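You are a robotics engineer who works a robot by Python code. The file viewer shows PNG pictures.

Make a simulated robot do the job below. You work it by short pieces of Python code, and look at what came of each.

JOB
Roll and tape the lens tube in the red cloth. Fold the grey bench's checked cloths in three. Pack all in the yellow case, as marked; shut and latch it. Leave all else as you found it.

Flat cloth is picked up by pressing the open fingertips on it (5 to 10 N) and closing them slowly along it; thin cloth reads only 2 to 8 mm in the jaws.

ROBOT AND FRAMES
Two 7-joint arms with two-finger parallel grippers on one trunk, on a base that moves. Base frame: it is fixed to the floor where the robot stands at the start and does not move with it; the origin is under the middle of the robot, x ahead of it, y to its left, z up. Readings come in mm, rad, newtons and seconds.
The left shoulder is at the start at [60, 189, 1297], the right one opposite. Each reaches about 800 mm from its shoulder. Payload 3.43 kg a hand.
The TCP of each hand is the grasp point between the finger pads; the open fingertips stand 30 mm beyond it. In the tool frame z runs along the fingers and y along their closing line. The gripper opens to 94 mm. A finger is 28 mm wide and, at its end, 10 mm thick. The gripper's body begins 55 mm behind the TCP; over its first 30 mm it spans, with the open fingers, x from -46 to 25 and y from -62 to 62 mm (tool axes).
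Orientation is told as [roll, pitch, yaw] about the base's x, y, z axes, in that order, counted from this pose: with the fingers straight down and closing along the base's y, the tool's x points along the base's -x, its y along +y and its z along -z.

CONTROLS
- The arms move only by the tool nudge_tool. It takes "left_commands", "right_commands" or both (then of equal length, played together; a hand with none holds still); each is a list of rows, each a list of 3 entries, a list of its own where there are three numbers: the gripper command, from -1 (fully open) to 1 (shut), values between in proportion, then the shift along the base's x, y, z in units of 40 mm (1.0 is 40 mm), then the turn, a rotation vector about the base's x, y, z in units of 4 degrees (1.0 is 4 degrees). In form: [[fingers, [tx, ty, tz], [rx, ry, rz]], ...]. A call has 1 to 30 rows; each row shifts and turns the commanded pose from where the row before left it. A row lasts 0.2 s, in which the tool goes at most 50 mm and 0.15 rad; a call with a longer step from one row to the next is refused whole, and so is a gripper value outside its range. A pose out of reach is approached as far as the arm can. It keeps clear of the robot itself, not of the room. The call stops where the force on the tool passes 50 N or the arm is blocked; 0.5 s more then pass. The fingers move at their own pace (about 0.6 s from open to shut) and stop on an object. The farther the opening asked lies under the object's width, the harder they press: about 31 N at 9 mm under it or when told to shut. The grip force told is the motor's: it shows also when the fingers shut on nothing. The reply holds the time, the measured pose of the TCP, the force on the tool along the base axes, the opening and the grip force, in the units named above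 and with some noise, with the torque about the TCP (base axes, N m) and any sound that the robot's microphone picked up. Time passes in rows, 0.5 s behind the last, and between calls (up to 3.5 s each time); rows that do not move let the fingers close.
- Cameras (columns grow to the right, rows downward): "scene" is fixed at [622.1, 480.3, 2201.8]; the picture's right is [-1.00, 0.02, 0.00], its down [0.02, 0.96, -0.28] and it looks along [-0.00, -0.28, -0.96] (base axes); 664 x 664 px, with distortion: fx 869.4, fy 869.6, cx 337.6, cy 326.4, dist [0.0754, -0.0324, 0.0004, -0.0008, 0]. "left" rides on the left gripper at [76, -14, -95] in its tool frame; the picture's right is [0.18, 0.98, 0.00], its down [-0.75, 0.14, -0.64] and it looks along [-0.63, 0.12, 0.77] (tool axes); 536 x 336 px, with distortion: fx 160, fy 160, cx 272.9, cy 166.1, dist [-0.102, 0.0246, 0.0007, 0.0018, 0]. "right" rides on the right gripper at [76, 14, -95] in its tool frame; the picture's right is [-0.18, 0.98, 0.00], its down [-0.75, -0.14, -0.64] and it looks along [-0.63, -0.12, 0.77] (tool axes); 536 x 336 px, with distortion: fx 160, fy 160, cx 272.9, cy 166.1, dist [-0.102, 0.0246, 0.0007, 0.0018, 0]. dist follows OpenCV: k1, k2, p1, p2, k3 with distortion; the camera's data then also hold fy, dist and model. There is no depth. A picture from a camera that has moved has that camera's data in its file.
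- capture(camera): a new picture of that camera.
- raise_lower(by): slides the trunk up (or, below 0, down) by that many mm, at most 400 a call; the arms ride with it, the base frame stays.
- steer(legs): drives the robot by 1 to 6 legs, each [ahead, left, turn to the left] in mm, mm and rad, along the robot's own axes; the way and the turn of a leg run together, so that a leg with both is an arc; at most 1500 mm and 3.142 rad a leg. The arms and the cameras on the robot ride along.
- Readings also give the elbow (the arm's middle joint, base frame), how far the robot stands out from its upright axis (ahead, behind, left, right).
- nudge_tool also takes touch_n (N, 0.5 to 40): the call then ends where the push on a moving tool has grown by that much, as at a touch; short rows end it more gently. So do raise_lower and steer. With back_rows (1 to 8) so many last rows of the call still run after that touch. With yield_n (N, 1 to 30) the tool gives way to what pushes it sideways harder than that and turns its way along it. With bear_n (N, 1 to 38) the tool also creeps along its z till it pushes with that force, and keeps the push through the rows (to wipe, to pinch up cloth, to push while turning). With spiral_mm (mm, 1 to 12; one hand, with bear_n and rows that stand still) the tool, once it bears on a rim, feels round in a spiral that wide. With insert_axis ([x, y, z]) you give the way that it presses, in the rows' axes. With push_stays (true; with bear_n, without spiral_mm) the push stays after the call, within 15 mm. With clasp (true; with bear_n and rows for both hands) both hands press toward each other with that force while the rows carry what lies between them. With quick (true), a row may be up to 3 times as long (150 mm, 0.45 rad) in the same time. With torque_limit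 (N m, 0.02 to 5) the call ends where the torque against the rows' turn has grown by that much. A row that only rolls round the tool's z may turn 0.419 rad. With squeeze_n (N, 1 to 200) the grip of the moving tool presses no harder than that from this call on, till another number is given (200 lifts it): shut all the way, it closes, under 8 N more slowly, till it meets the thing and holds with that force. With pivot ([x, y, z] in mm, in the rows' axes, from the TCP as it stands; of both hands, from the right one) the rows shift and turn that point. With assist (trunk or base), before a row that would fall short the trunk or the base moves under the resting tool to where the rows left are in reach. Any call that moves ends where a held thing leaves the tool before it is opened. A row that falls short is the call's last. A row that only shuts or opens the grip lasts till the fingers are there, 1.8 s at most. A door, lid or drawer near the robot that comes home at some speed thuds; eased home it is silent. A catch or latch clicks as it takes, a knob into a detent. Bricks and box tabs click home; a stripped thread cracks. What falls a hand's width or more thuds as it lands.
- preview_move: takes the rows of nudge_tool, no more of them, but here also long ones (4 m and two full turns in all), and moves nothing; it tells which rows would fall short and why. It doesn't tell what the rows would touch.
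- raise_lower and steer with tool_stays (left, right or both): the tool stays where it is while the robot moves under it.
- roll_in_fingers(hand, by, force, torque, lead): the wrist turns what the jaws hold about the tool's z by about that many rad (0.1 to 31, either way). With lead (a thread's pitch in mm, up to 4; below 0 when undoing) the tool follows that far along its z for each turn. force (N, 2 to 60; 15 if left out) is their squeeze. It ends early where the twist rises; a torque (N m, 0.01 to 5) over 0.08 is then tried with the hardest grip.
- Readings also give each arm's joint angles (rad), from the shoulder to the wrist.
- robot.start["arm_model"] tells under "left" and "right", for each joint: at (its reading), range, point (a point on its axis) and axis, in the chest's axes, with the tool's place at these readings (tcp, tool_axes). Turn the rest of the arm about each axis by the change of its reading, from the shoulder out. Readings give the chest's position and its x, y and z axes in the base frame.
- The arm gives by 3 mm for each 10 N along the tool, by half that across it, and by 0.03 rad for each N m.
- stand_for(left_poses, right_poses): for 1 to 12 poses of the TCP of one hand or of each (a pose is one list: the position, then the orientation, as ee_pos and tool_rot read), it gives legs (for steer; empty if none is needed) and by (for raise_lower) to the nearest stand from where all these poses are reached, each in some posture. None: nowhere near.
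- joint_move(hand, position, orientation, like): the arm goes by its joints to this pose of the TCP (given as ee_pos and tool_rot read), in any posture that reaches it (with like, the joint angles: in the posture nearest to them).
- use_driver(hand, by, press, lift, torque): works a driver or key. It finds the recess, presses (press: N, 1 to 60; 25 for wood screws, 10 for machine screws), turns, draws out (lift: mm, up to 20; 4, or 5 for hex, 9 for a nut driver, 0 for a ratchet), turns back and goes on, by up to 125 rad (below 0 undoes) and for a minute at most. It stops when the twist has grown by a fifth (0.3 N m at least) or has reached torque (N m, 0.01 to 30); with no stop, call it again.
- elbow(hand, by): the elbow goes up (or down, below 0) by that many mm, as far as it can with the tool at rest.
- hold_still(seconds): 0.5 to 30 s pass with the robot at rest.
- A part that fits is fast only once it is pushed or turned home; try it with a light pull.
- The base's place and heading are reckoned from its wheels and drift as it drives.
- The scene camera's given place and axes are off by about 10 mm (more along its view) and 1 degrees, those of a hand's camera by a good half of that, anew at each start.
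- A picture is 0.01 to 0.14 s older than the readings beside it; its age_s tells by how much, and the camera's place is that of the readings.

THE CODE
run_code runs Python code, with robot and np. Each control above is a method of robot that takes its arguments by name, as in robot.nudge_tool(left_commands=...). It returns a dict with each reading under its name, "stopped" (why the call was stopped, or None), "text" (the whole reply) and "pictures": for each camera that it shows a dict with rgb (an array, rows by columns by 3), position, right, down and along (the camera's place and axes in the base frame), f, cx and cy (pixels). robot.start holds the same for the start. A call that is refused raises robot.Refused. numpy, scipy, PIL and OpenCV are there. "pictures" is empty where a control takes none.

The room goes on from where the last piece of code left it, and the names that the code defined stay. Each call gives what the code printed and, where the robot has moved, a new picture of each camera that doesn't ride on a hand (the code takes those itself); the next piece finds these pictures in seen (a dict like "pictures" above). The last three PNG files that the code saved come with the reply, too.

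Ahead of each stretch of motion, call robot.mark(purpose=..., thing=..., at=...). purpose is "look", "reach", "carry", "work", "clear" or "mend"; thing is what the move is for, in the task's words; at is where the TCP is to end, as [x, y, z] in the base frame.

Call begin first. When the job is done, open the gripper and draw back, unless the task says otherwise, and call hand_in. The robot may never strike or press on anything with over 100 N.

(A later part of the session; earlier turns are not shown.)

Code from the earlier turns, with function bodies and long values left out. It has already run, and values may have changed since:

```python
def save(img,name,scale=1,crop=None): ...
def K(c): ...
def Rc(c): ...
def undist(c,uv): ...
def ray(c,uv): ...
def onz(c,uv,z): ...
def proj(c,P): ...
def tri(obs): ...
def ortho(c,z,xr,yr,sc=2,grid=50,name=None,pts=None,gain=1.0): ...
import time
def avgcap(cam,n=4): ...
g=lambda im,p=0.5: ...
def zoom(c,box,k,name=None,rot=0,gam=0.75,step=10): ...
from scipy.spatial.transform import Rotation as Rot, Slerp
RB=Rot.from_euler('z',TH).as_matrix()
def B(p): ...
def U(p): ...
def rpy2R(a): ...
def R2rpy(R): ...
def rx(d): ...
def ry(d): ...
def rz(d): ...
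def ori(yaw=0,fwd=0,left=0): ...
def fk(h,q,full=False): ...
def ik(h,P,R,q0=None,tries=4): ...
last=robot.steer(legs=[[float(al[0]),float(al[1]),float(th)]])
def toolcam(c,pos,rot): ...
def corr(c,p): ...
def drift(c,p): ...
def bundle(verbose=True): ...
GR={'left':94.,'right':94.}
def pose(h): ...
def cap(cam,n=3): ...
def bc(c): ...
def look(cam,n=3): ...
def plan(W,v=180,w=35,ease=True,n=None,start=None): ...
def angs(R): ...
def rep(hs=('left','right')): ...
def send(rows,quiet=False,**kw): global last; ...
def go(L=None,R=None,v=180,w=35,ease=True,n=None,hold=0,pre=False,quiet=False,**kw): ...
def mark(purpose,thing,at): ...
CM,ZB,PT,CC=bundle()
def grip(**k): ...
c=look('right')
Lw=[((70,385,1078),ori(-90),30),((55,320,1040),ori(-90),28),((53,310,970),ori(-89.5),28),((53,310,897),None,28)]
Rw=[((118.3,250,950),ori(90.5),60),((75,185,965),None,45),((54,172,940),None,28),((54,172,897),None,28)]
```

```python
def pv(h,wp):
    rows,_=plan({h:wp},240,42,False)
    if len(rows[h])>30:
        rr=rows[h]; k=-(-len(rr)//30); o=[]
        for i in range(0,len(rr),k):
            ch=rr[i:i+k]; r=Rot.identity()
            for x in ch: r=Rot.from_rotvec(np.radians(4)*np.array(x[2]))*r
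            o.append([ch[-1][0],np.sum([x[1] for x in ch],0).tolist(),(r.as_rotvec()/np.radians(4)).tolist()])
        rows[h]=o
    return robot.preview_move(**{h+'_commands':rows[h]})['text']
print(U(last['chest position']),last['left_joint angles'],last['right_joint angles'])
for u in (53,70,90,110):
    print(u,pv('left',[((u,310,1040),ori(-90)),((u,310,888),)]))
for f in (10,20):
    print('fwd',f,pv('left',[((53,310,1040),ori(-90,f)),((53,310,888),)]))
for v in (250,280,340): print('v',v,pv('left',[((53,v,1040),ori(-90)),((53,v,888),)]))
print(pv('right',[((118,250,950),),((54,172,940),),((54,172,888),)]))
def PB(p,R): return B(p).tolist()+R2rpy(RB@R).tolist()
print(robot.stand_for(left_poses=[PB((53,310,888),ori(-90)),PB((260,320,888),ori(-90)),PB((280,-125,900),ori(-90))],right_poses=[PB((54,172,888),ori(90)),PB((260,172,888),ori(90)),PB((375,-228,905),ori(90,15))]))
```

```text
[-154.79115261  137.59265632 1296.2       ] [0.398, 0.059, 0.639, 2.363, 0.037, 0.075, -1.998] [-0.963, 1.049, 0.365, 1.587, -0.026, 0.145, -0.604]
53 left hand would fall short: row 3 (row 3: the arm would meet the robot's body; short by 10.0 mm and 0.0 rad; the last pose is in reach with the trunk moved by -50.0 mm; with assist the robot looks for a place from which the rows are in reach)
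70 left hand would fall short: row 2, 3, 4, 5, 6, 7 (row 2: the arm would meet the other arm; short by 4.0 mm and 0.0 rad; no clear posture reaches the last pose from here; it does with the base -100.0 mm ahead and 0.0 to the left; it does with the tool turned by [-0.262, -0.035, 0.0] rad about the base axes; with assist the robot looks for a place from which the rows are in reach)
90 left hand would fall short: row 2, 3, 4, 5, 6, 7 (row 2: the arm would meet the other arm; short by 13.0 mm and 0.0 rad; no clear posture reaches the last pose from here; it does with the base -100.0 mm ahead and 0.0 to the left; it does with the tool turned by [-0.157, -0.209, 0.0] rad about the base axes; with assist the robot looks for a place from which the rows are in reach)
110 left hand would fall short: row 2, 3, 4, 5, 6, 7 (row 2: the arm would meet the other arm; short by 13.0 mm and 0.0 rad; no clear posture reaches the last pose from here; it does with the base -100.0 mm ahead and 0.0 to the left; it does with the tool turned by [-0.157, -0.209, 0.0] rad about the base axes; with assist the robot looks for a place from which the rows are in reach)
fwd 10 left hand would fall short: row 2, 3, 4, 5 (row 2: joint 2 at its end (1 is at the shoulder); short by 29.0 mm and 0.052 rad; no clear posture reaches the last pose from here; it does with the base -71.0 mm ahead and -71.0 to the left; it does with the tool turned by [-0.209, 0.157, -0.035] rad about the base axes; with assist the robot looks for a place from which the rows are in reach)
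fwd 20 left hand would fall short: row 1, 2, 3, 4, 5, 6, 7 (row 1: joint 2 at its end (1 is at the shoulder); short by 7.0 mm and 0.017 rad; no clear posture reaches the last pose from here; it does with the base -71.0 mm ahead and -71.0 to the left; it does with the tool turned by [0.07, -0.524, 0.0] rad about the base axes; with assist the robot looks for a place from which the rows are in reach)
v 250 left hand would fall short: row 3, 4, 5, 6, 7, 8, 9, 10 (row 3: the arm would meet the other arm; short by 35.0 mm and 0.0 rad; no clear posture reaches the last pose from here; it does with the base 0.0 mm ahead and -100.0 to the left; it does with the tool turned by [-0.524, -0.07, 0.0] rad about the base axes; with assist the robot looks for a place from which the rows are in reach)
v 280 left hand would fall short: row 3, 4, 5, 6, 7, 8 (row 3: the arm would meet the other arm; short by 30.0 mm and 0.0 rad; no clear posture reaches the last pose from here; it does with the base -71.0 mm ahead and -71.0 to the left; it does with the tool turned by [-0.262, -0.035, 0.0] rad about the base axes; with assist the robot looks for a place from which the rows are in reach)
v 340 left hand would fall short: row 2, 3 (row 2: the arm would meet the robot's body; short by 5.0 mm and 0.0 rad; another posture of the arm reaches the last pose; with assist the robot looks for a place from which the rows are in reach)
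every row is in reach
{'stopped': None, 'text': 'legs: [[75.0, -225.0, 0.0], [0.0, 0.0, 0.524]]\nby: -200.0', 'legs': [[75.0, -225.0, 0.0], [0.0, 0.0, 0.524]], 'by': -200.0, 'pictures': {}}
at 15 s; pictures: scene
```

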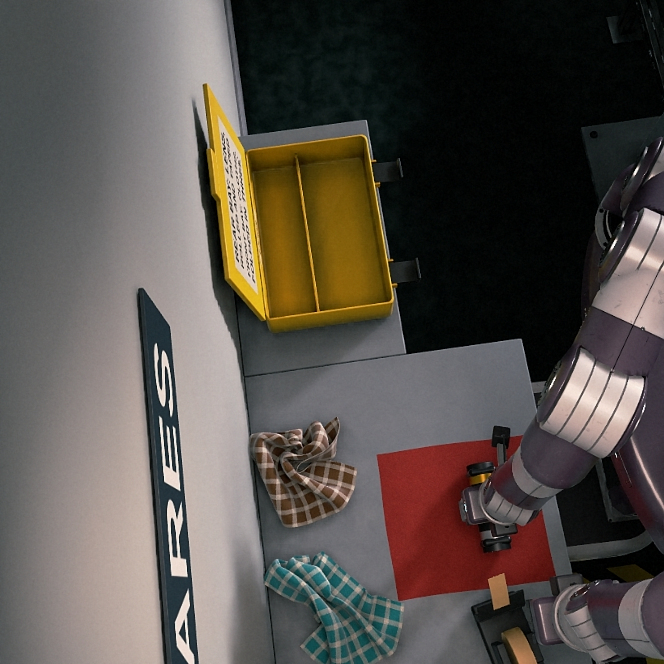

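```python
mark('clear','lens tube',(118,235,955))
go(R=[((118.3,250,935),ori(90.5),60),((116,225,958),None,50)],v=130,quiet=True)
mark('reach','red cloth',(56,225,958))
last=robot.steer(legs=[[-60,0,0]]); rep(); print(U(last['chest position']))
Lw=[((45,330,1030),ori(-89.5),28),((53,310,970),None,28),((53,310,897),None,28)]
Rw=[((54,185,955),ori(90.5),36),((54,172,935),None,28),((54,172,897),None,28)]
go(L=Lw,R=Rw,pre=True)
Sx=look('scene'); l3=look('left'); r3=look('right')
a=ortho(Sx,ZB+1.5,(0,300),(120,400),2,grid=20); b=ortho(l3,ZB+1.5,(0,300),(120,400),2,grid=20); c=ortho(r3,ZB+1.5,(0,300),(120,400),2,grid=20)
save(np.hstack([a,b,c]),'a.png')
```

```text
left p [  27.6  398.9 1081.9] yaw/fwd/left [-90.2   0.3  -0.1] F [-0.4 -0.9  0. ] open 31.1 grip 0.1
right p [ 55.6 225.  958.6] yaw/fwd/left [90.6  0.3  0.3] F [ 0.1  0.3 -0.3] open 49.1 grip 0.1
t 18.4 stopped: None [] []
[-215.69392967  137.91163367 1296.2       ]
9 rows: every row is in reach
at 18 s; pictures: scene, a.png
```

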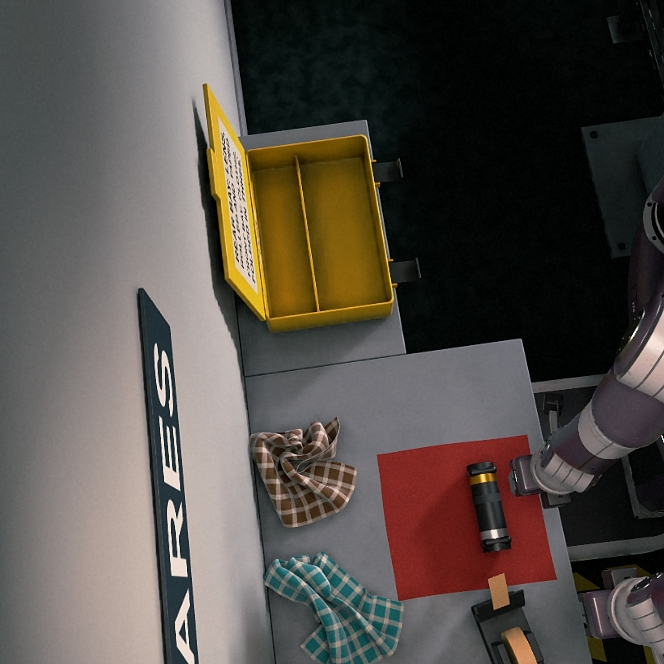

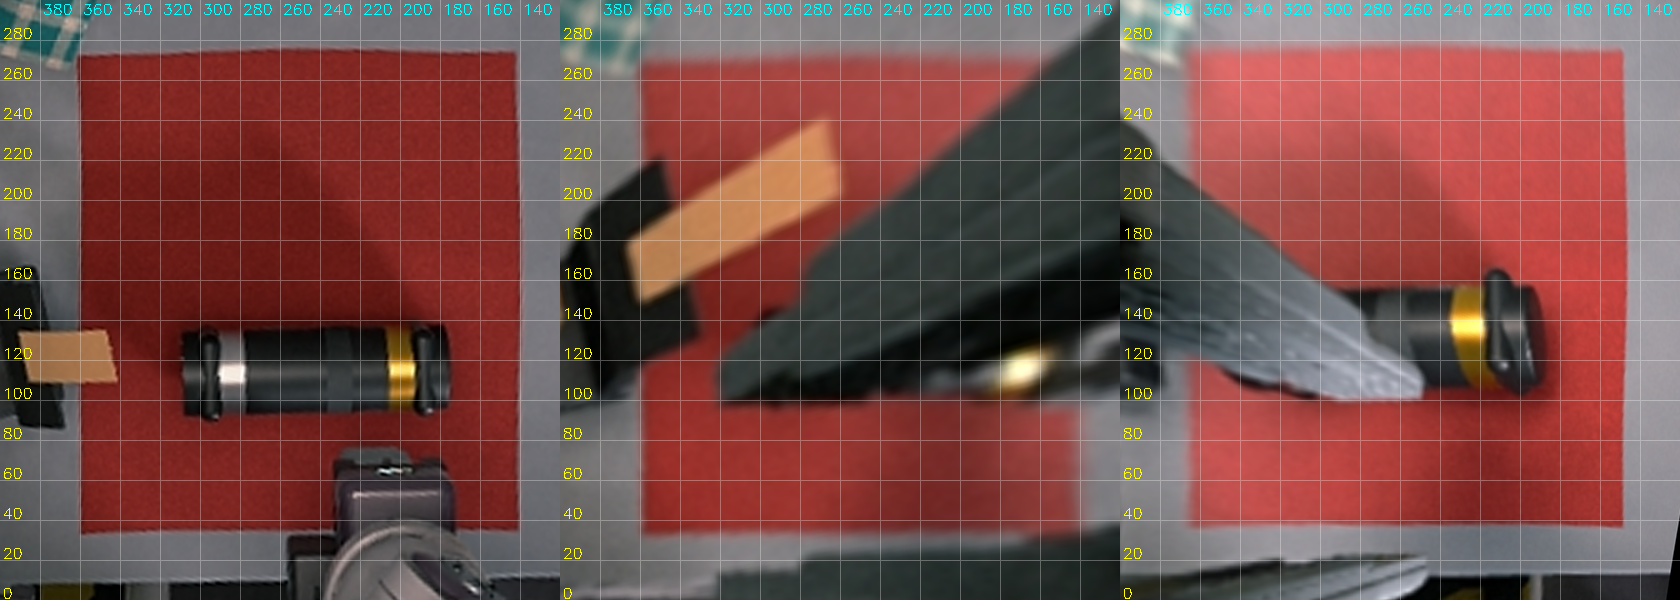

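```python
mark('reach','red cloth',(56,172,888))
Lw=[((45,330,1030),ori(-89.5),28),((52,310,970),None,28),((52,310,895),None,28)]
Rw=[((56,185,955),ori(90.5),36),((56,172,935),None,28),((56,172,895),None,28)]
go(L=Lw,R=Rw,v=[180,180,110])
def still(hs,n,**k):
    return send({h:[[float(1-GR[h]/47),[0,0,0],[0,0,0]]]*n for h in hs},**k)
still(['left','right'],5,bear_n=7)
l3=look('left'); r3=look('right')
save(np.vstack([zoom(l3,(150,40,400,200),5,rot=2,step=20),zoom(r3,(150,40,400,200),5,rot=2,step=20)]),'a.png')
```

```text
left p [ 52.8 309.7 894.7] yaw/fwd/left [-89.7   0.1   0.1] F [ 0.3 -0.3  0.2] open 28.1 grip 0.0
right p [ 57.8 171.3 894.4] yaw/fwd/left [90.6 -0.   0.1] F [-0.1  0.1 -0.2] open 27.2 grip 0.1
t 20.6 stopped: None [] [("right joints allow a turn about the tool's z of", [6.283, -5.061]), ("left joints allow a turn about the tool's z of", [1.745, -4.887])]
left p [ 52.9 309.7 889.9] yaw/fwd/left [-89.7  -0.1   0.2] F [-0.1  0.   2.1] open 28.1 grip 0.0
right p [ 57.2 172.  890.4] yaw/fwd/left [90.6  0.1  0.1] F [ 0.9 -0.6  5.5] open 27.2 grip 0.1
t 21.9 stopped: None [] [('left_mean force', [0.05, 0.65, 3.57]), ('right_mean force', [0.4, -0.45, 3.96]), ("left joints allow a turn about the tool's z of", [1.396, -4.363]), ("right joints allow a turn about the tool's z of", [6.283, -5.061])]
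at 22 s; pictures: scene, a.png
```

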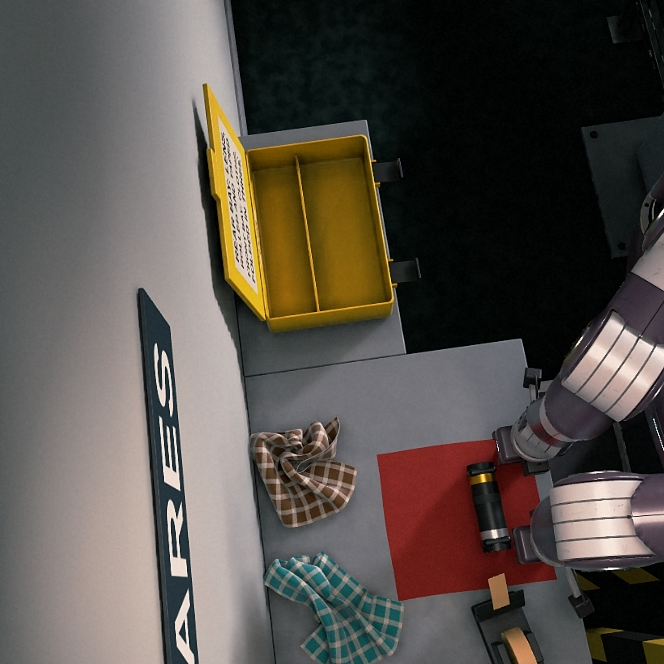

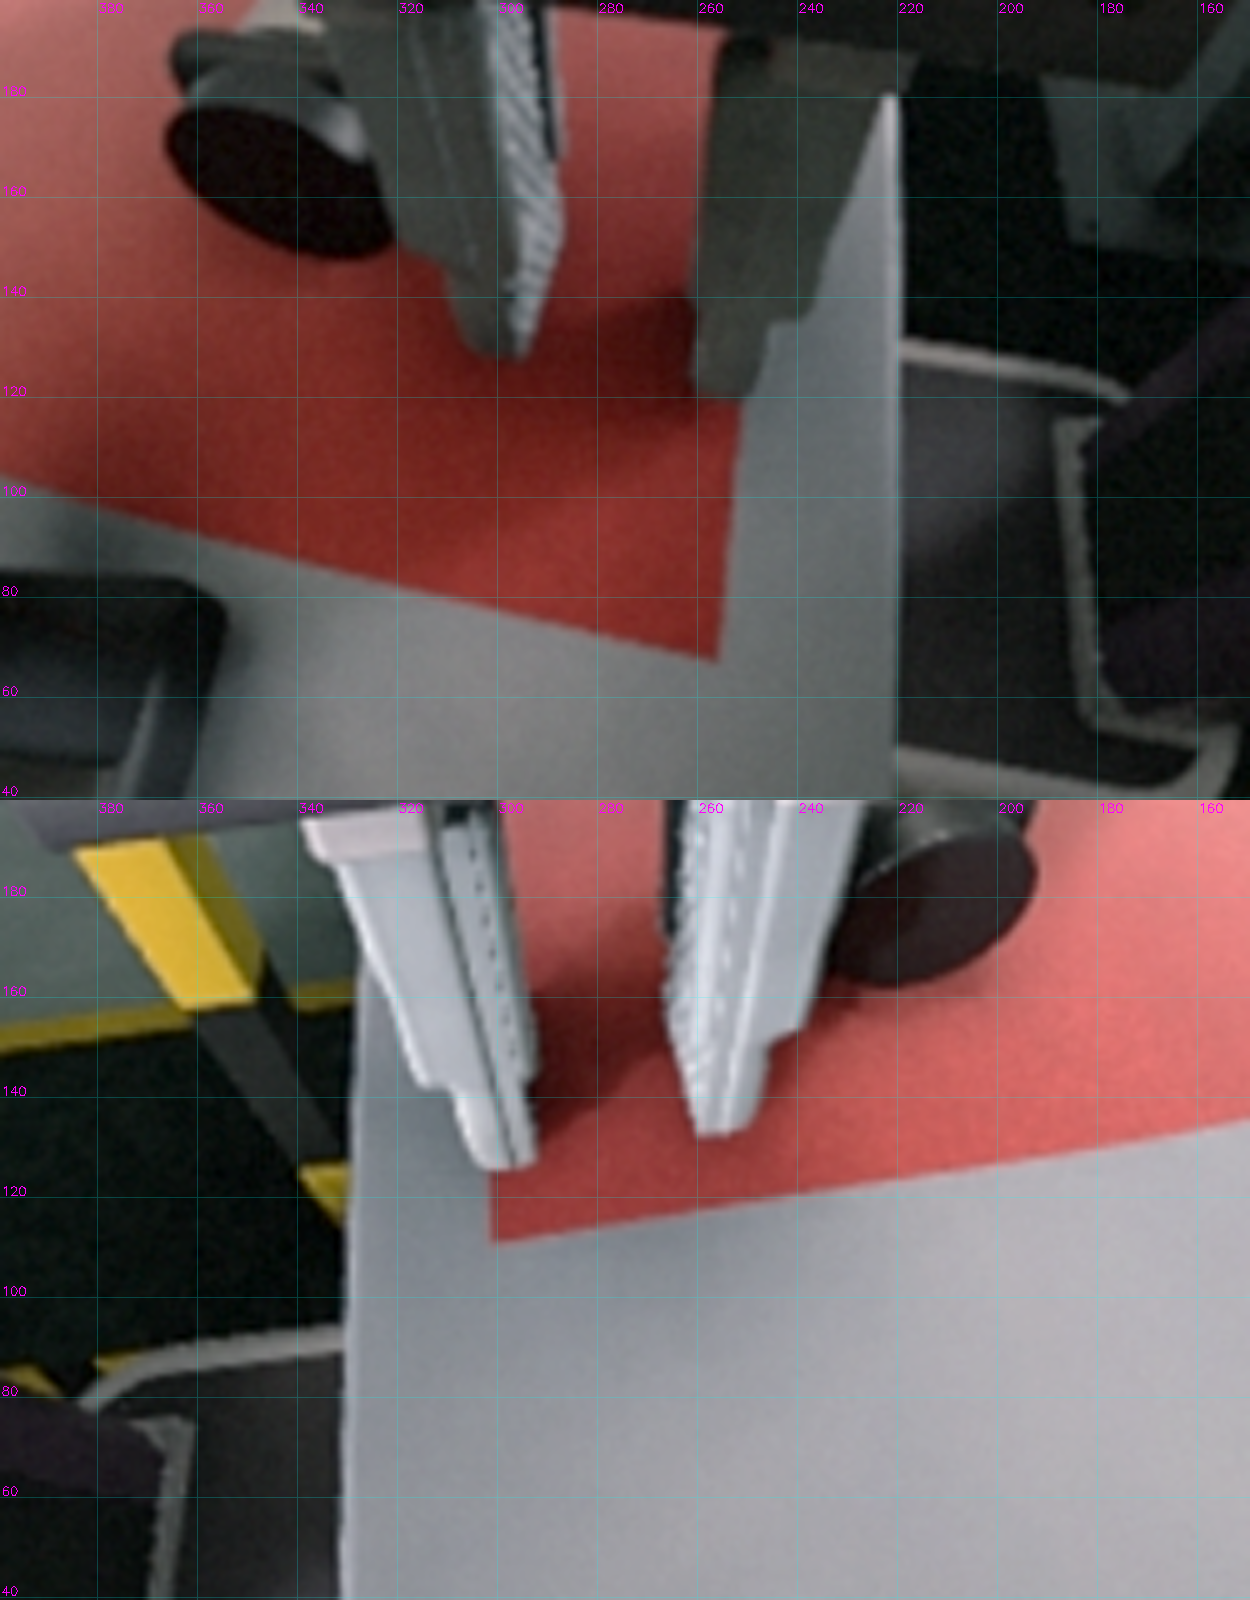

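```python
def pinch(shifts,n=5,pre=2,bear=7,**k):
    "shifts: {hand: bench-frame shift of the TCP during the closing}"
    rows={}
    for h,d in shifts.items():
        o=GR[h]; d=(RB@np.array(d,float))/n/40
        rows[h]=[[float(1-o/47),[0,0,0],[0,0,0]]]*pre+[[float(1-o*(1-(i+1)/n)/47),d.tolist(),[0,0,0]] for i in range(n)]+[[1.0,[0,0,0],[0,0,0]]]*1
    return send(rows,bear_n=bear,**k)
def hands(name='a.png',box=(150,40,400,200),k=5,hs=('left','right')):
    cs={h:look(h) for h in hs}
    save(np.vstack([zoom(cs[h],box,k,rot=2,step=50) for h in hs]),name); return cs
mark('work','red cloth',(67,172,890))
t0=time.time()
pinch({'left':(10,0,0),'right':(10,0,0)}); print(time.time()-t0)
cs=hands()
```

```text
left p [ 63.1 309.4 889.9] yaw/fwd/left [-89.4  -0.2  -0. ] F [ 0.2 -0.1  1.1] open 1.6 grip 30.7
right p [ 66.7 171.  890.6] yaw/fwd/left [90.6 -0.   0.1] F [-1.8  0.4  6.2] open 1.6 grip 26.5
t 24.0 stopped: None [] [("right joints allow a turn about the tool's z of", [6.283, -5.061]), ("left joints allow a turn about the tool's z of", [1.396, -6.283])]
11.793257713317871
at 24 s; pictures: scene, a.png
```

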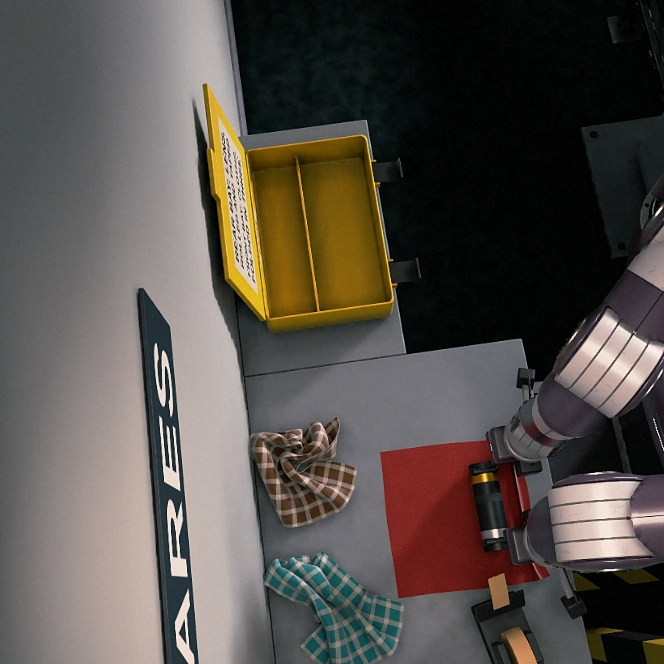

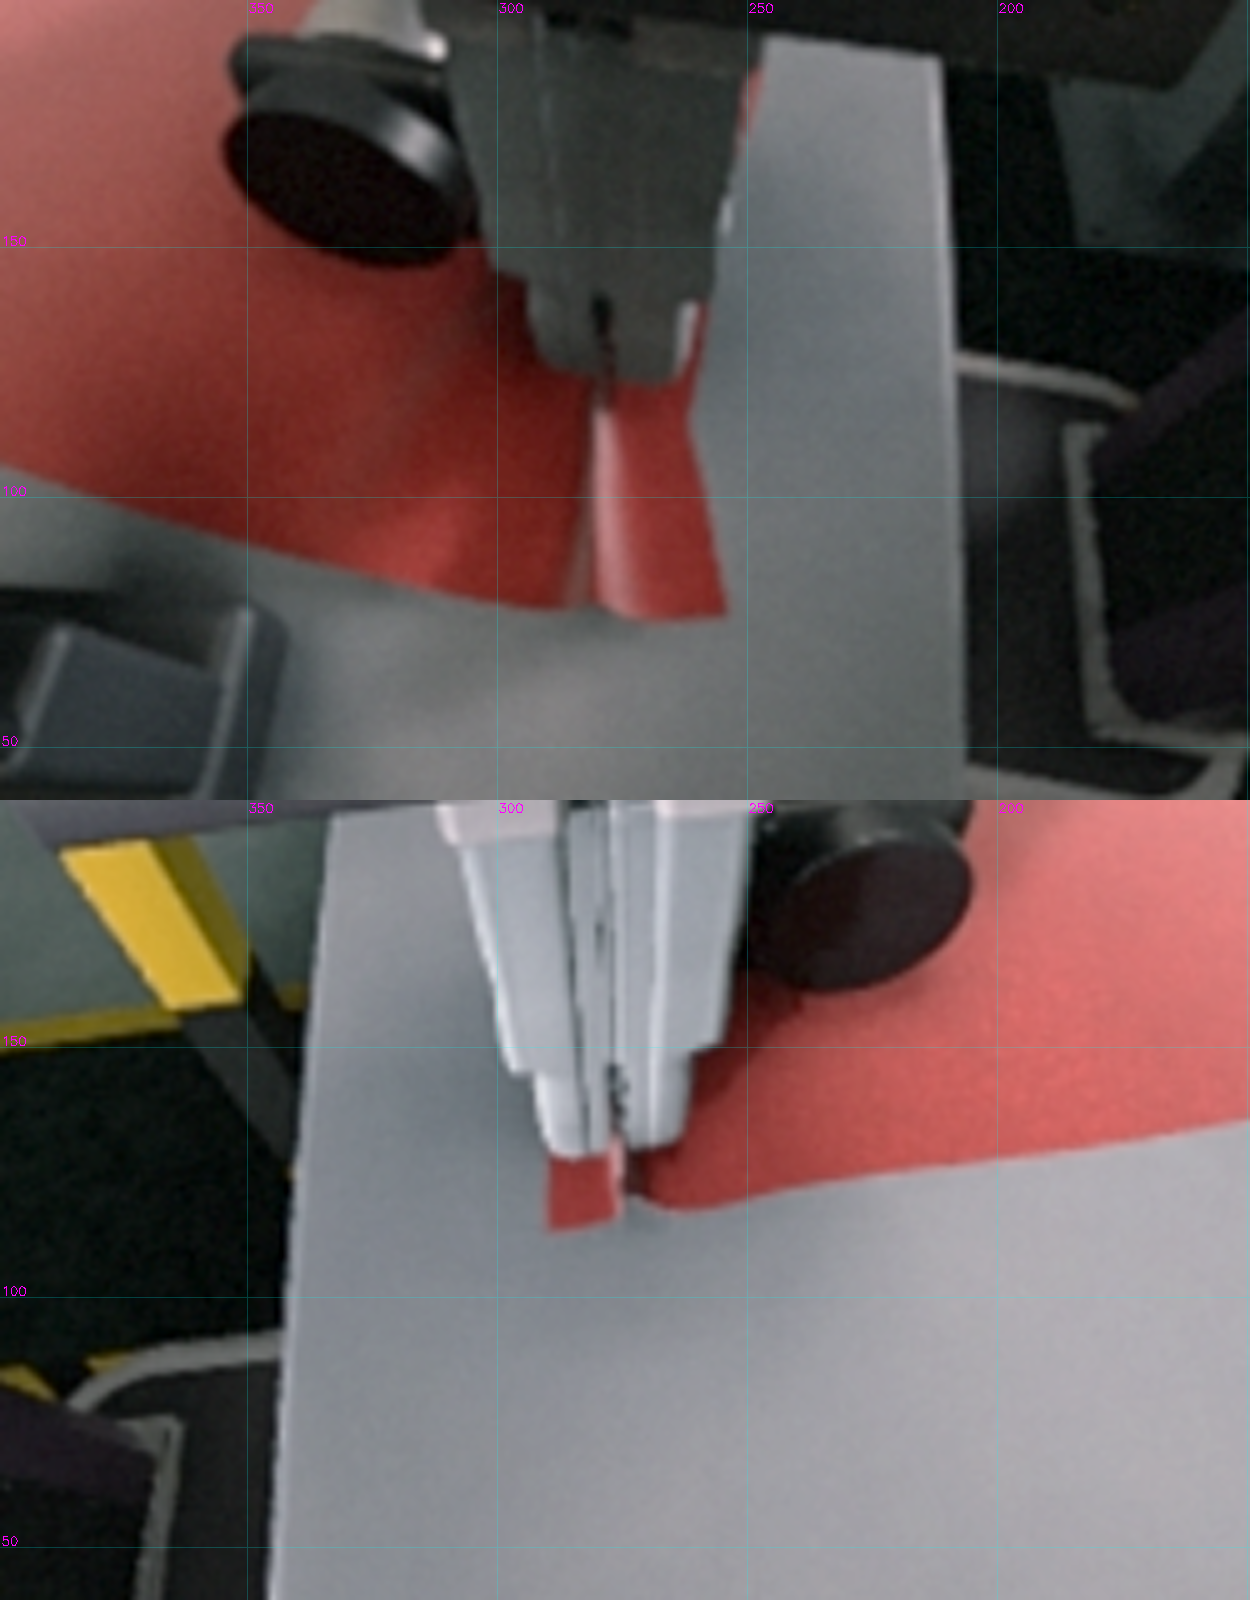

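```python
Sx=look('scene'); 
ZB=858.5
zoom(Sx,(440,420,570,600),6,'b.png')
pl,_=pose('left'); pr,_=pose('right')
arc=[(70,878),(80,892)]
for a in (140,122,104,86,70):
    k=(154-a)/90*7.8
    arc.append((132.7+k+60*np.cos(np.radians(a)),864.5+60*np.sin(np.radians(a))))
arc.append((167,909))
print(np.round(arc))
Lw=[((u-1.5,max(305,309.4-2*i-2),z+30),) for i,(u,z) in enumerate(arc)]
Rw=[((u+1.5,171,z+30),) for u,z in arc]
go(L=Lw,R=Rw,v=60,pre=True)
mark('work','red cloth',Rw[-1][0])
go(L=Lw,R=Rw,v=60)
cs=hands()
```

```text
[[ 70. 878.]
 [ 80. 892.]
 [ 88. 903.]
 [104. 915.]
 [123. 923.]
 [143. 924.]
 [161. 921.]
 [167. 909.]]
14 rows: every row is in reach
left p [166.1 304.8 937.2] yaw/fwd/left [-89.4  -0.3  -0.1] F [-0.  -0.2  0.2] open 1.6 grip 30.8
right p [169.2 171.3 937.2] yaw/fwd/left [90.6 -0.   0.1] F [-0.3  0.2  0. ] open 1.6 grip 26.5
t 27.5 stopped: None [] [("right joints allow a turn about the tool's z of", [3.84, -1.92]), ("left joints allow a turn about the tool's z of", [4.363, -6.283])]
at 28 s; pictures: scene, b.png, a.png
```

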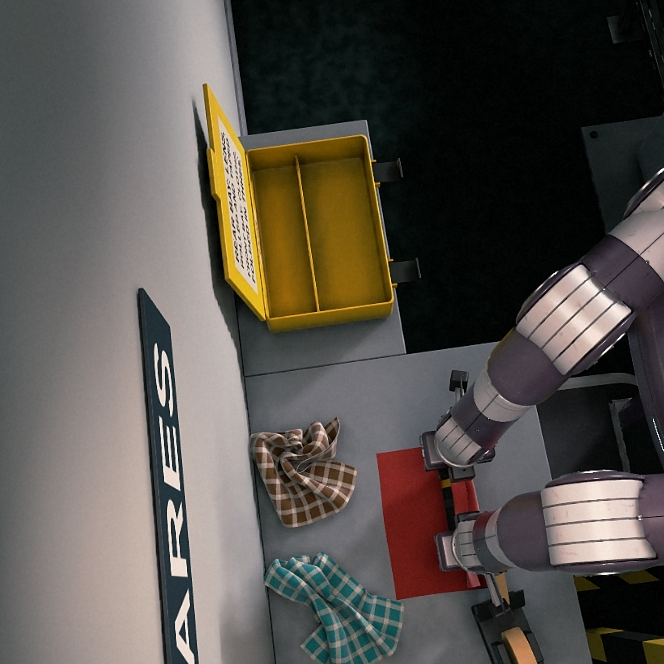

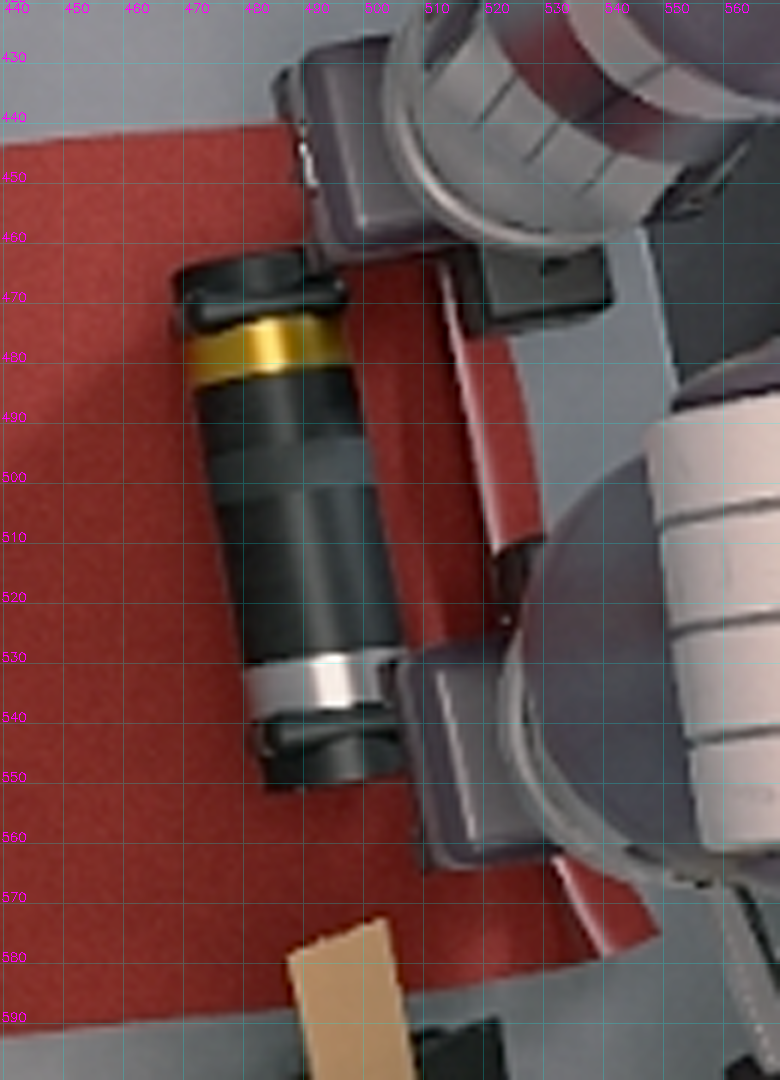

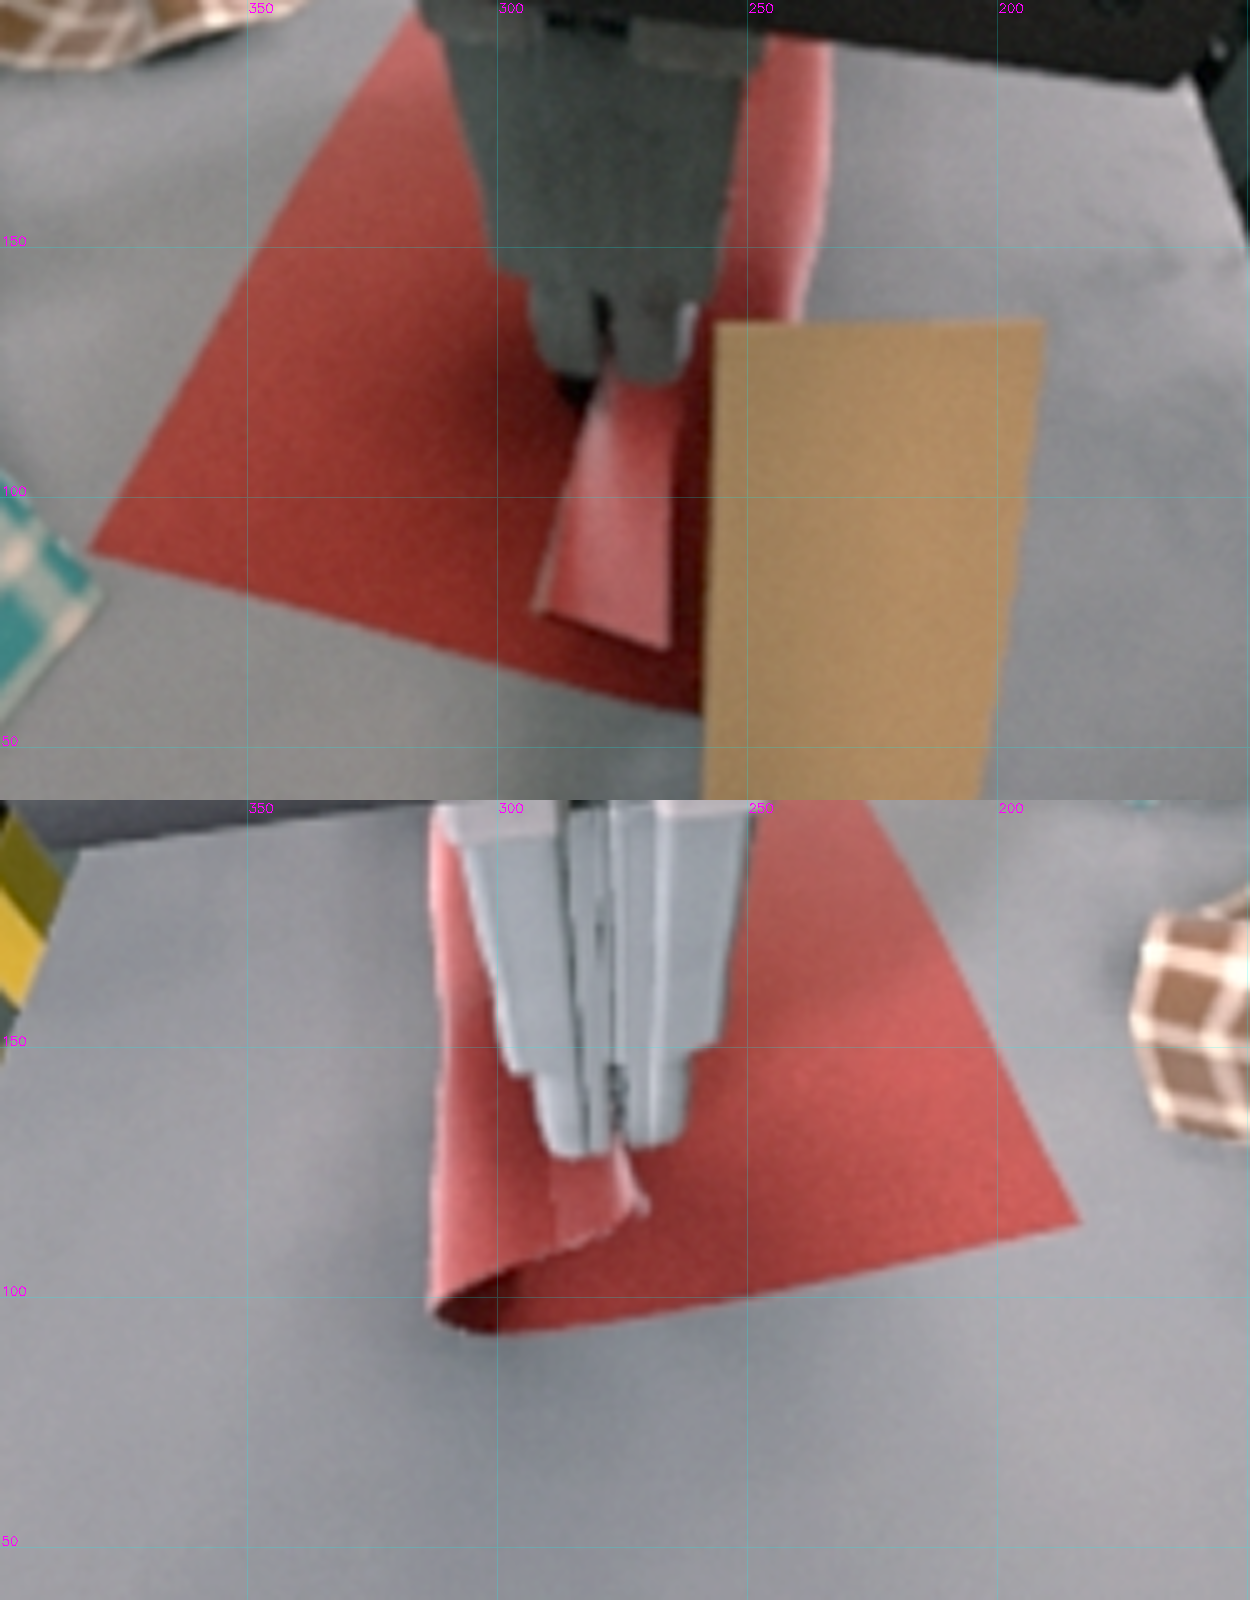

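```python
Sx=look('scene'); 
a=ortho(Sx,ZB+23,(100,300),(120,400),3,grid=20,gain=1.5); b=ortho(Sx,ZB+1,(100,300),(120,400),3,grid=20,gain=1.5)
save(np.hstack([a,b]),'a.png')
```

```text
at 28 s; pictures: a.png
```

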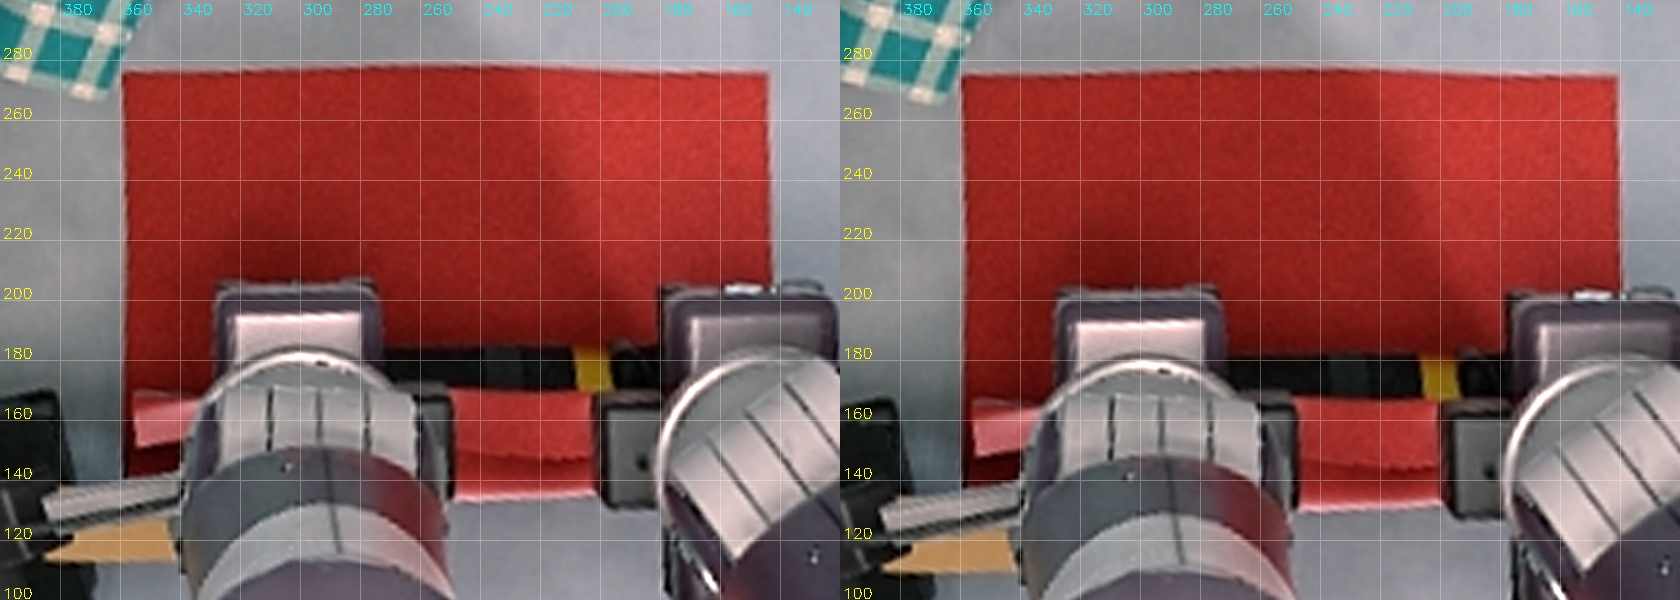

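```python
mark('work','red cloth',(222,171,934))
go(L=[((173,305,937),None,10),((183,305,936.5),None,24),((205,305,936),None,28),((220,305,933),)],R=[((176,171,937),None,10),((186,171,936.5),None,24),((208,171,936),None,28),((223,171,933),)],v=[25,35,60,60])
cs=hands(box=(120,40,430,200),k=4.5)
```

```text
left p [219.3 305.5 933. ] yaw/fwd/left [-89.4  -0.1   0.1] F [ 0.4 -0.2  0.2] open 27.5 grip 0.0
right p [223.2 170.8 932.3] yaw/fwd/left [90.6 -0.1 -0. ] F [ 0.1  0.1 -0.2] open 27.7 grip 0.1
t 29.4 stopped: None [] [("right joints allow a turn about the tool's z of", [4.014, -1.92]), ("left joints allow a turn about the tool's z of", [1.396, -4.363])]
at 29 s; pictures: scene, a.png
```

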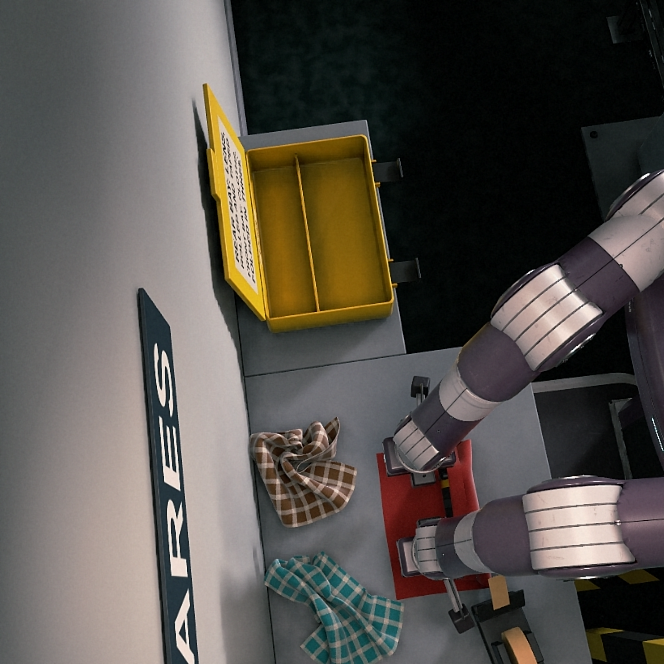

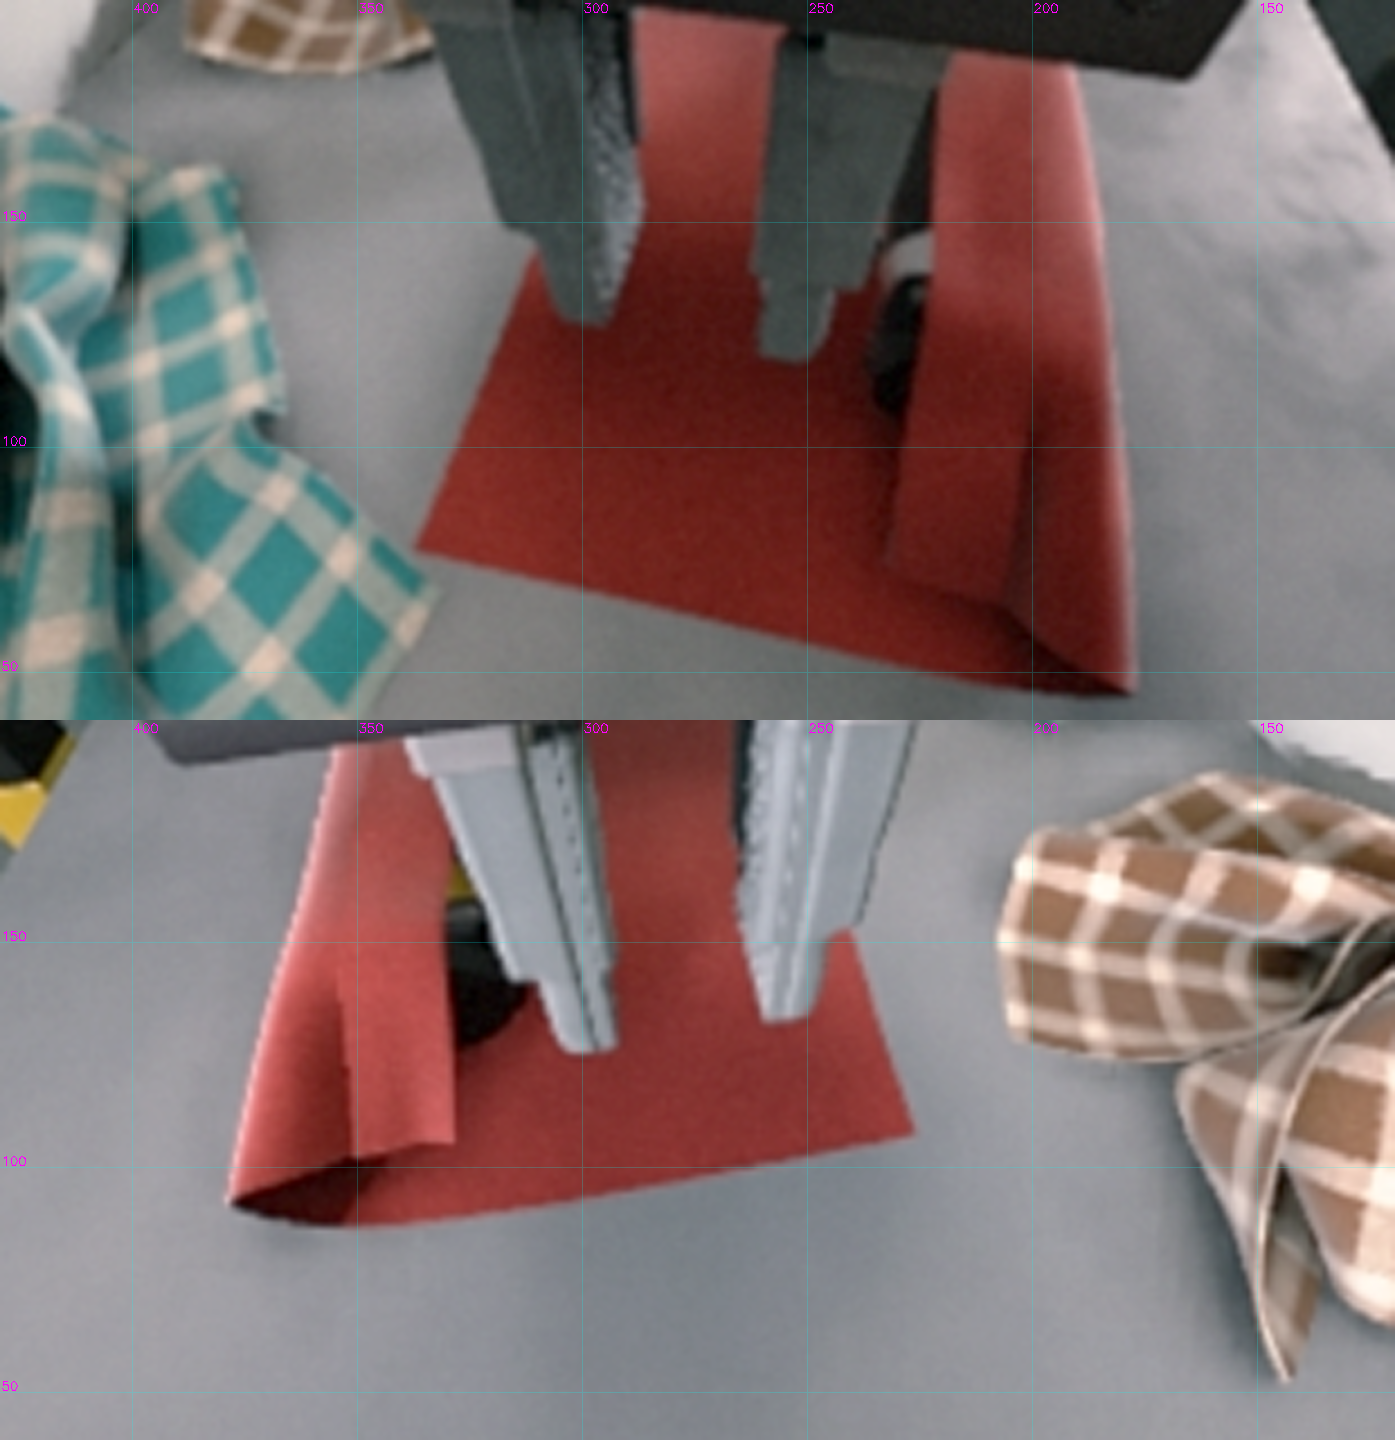

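```python
Lw=[((228,320,965),ori(-85),28),((245,385,1005),ori(-45),28),((262,410,1010),ori(0),28)]
Rw=[((215,173,962),ori(85),35),((175,205,972),ori(40),70),((152,250,952),ori(0.5),94)]
go(L=Lw,R=Rw,v=140,w=42,pre=True)
mark('reach','lens tube',(152,250,952))
go(L=Lw,R=Rw,v=140,w=42)
cs=hands(box=(60,0,480,200),k=3.5)
a=ortho(cs['right'],ZB+44,(100,240),(120,380),4,grid=20); save(a,'b.png')
```

```text
15 rows: every row is in reach
left p [ 262.2  410.  1010.4] yaw/fwd/left [-0.3 -0.1 -0.1] F [ 0.2 -0.2  0.5] open 27.5 grip 0.1
right p [151.2 249.6 952.9] yaw/fwd/left [ 0.3 -0.3 -0.1] F [-0.1 -0.1 -0.2] open 92.7 grip 0.1
t 33.4 stopped: None [] [("right joints allow a turn about the tool's z of", [2.094, -3.665]), ("left joints allow a turn about the tool's z of", [2.793, -3.142])]
at 33 s; pictures: scene, a.png, b.png
```

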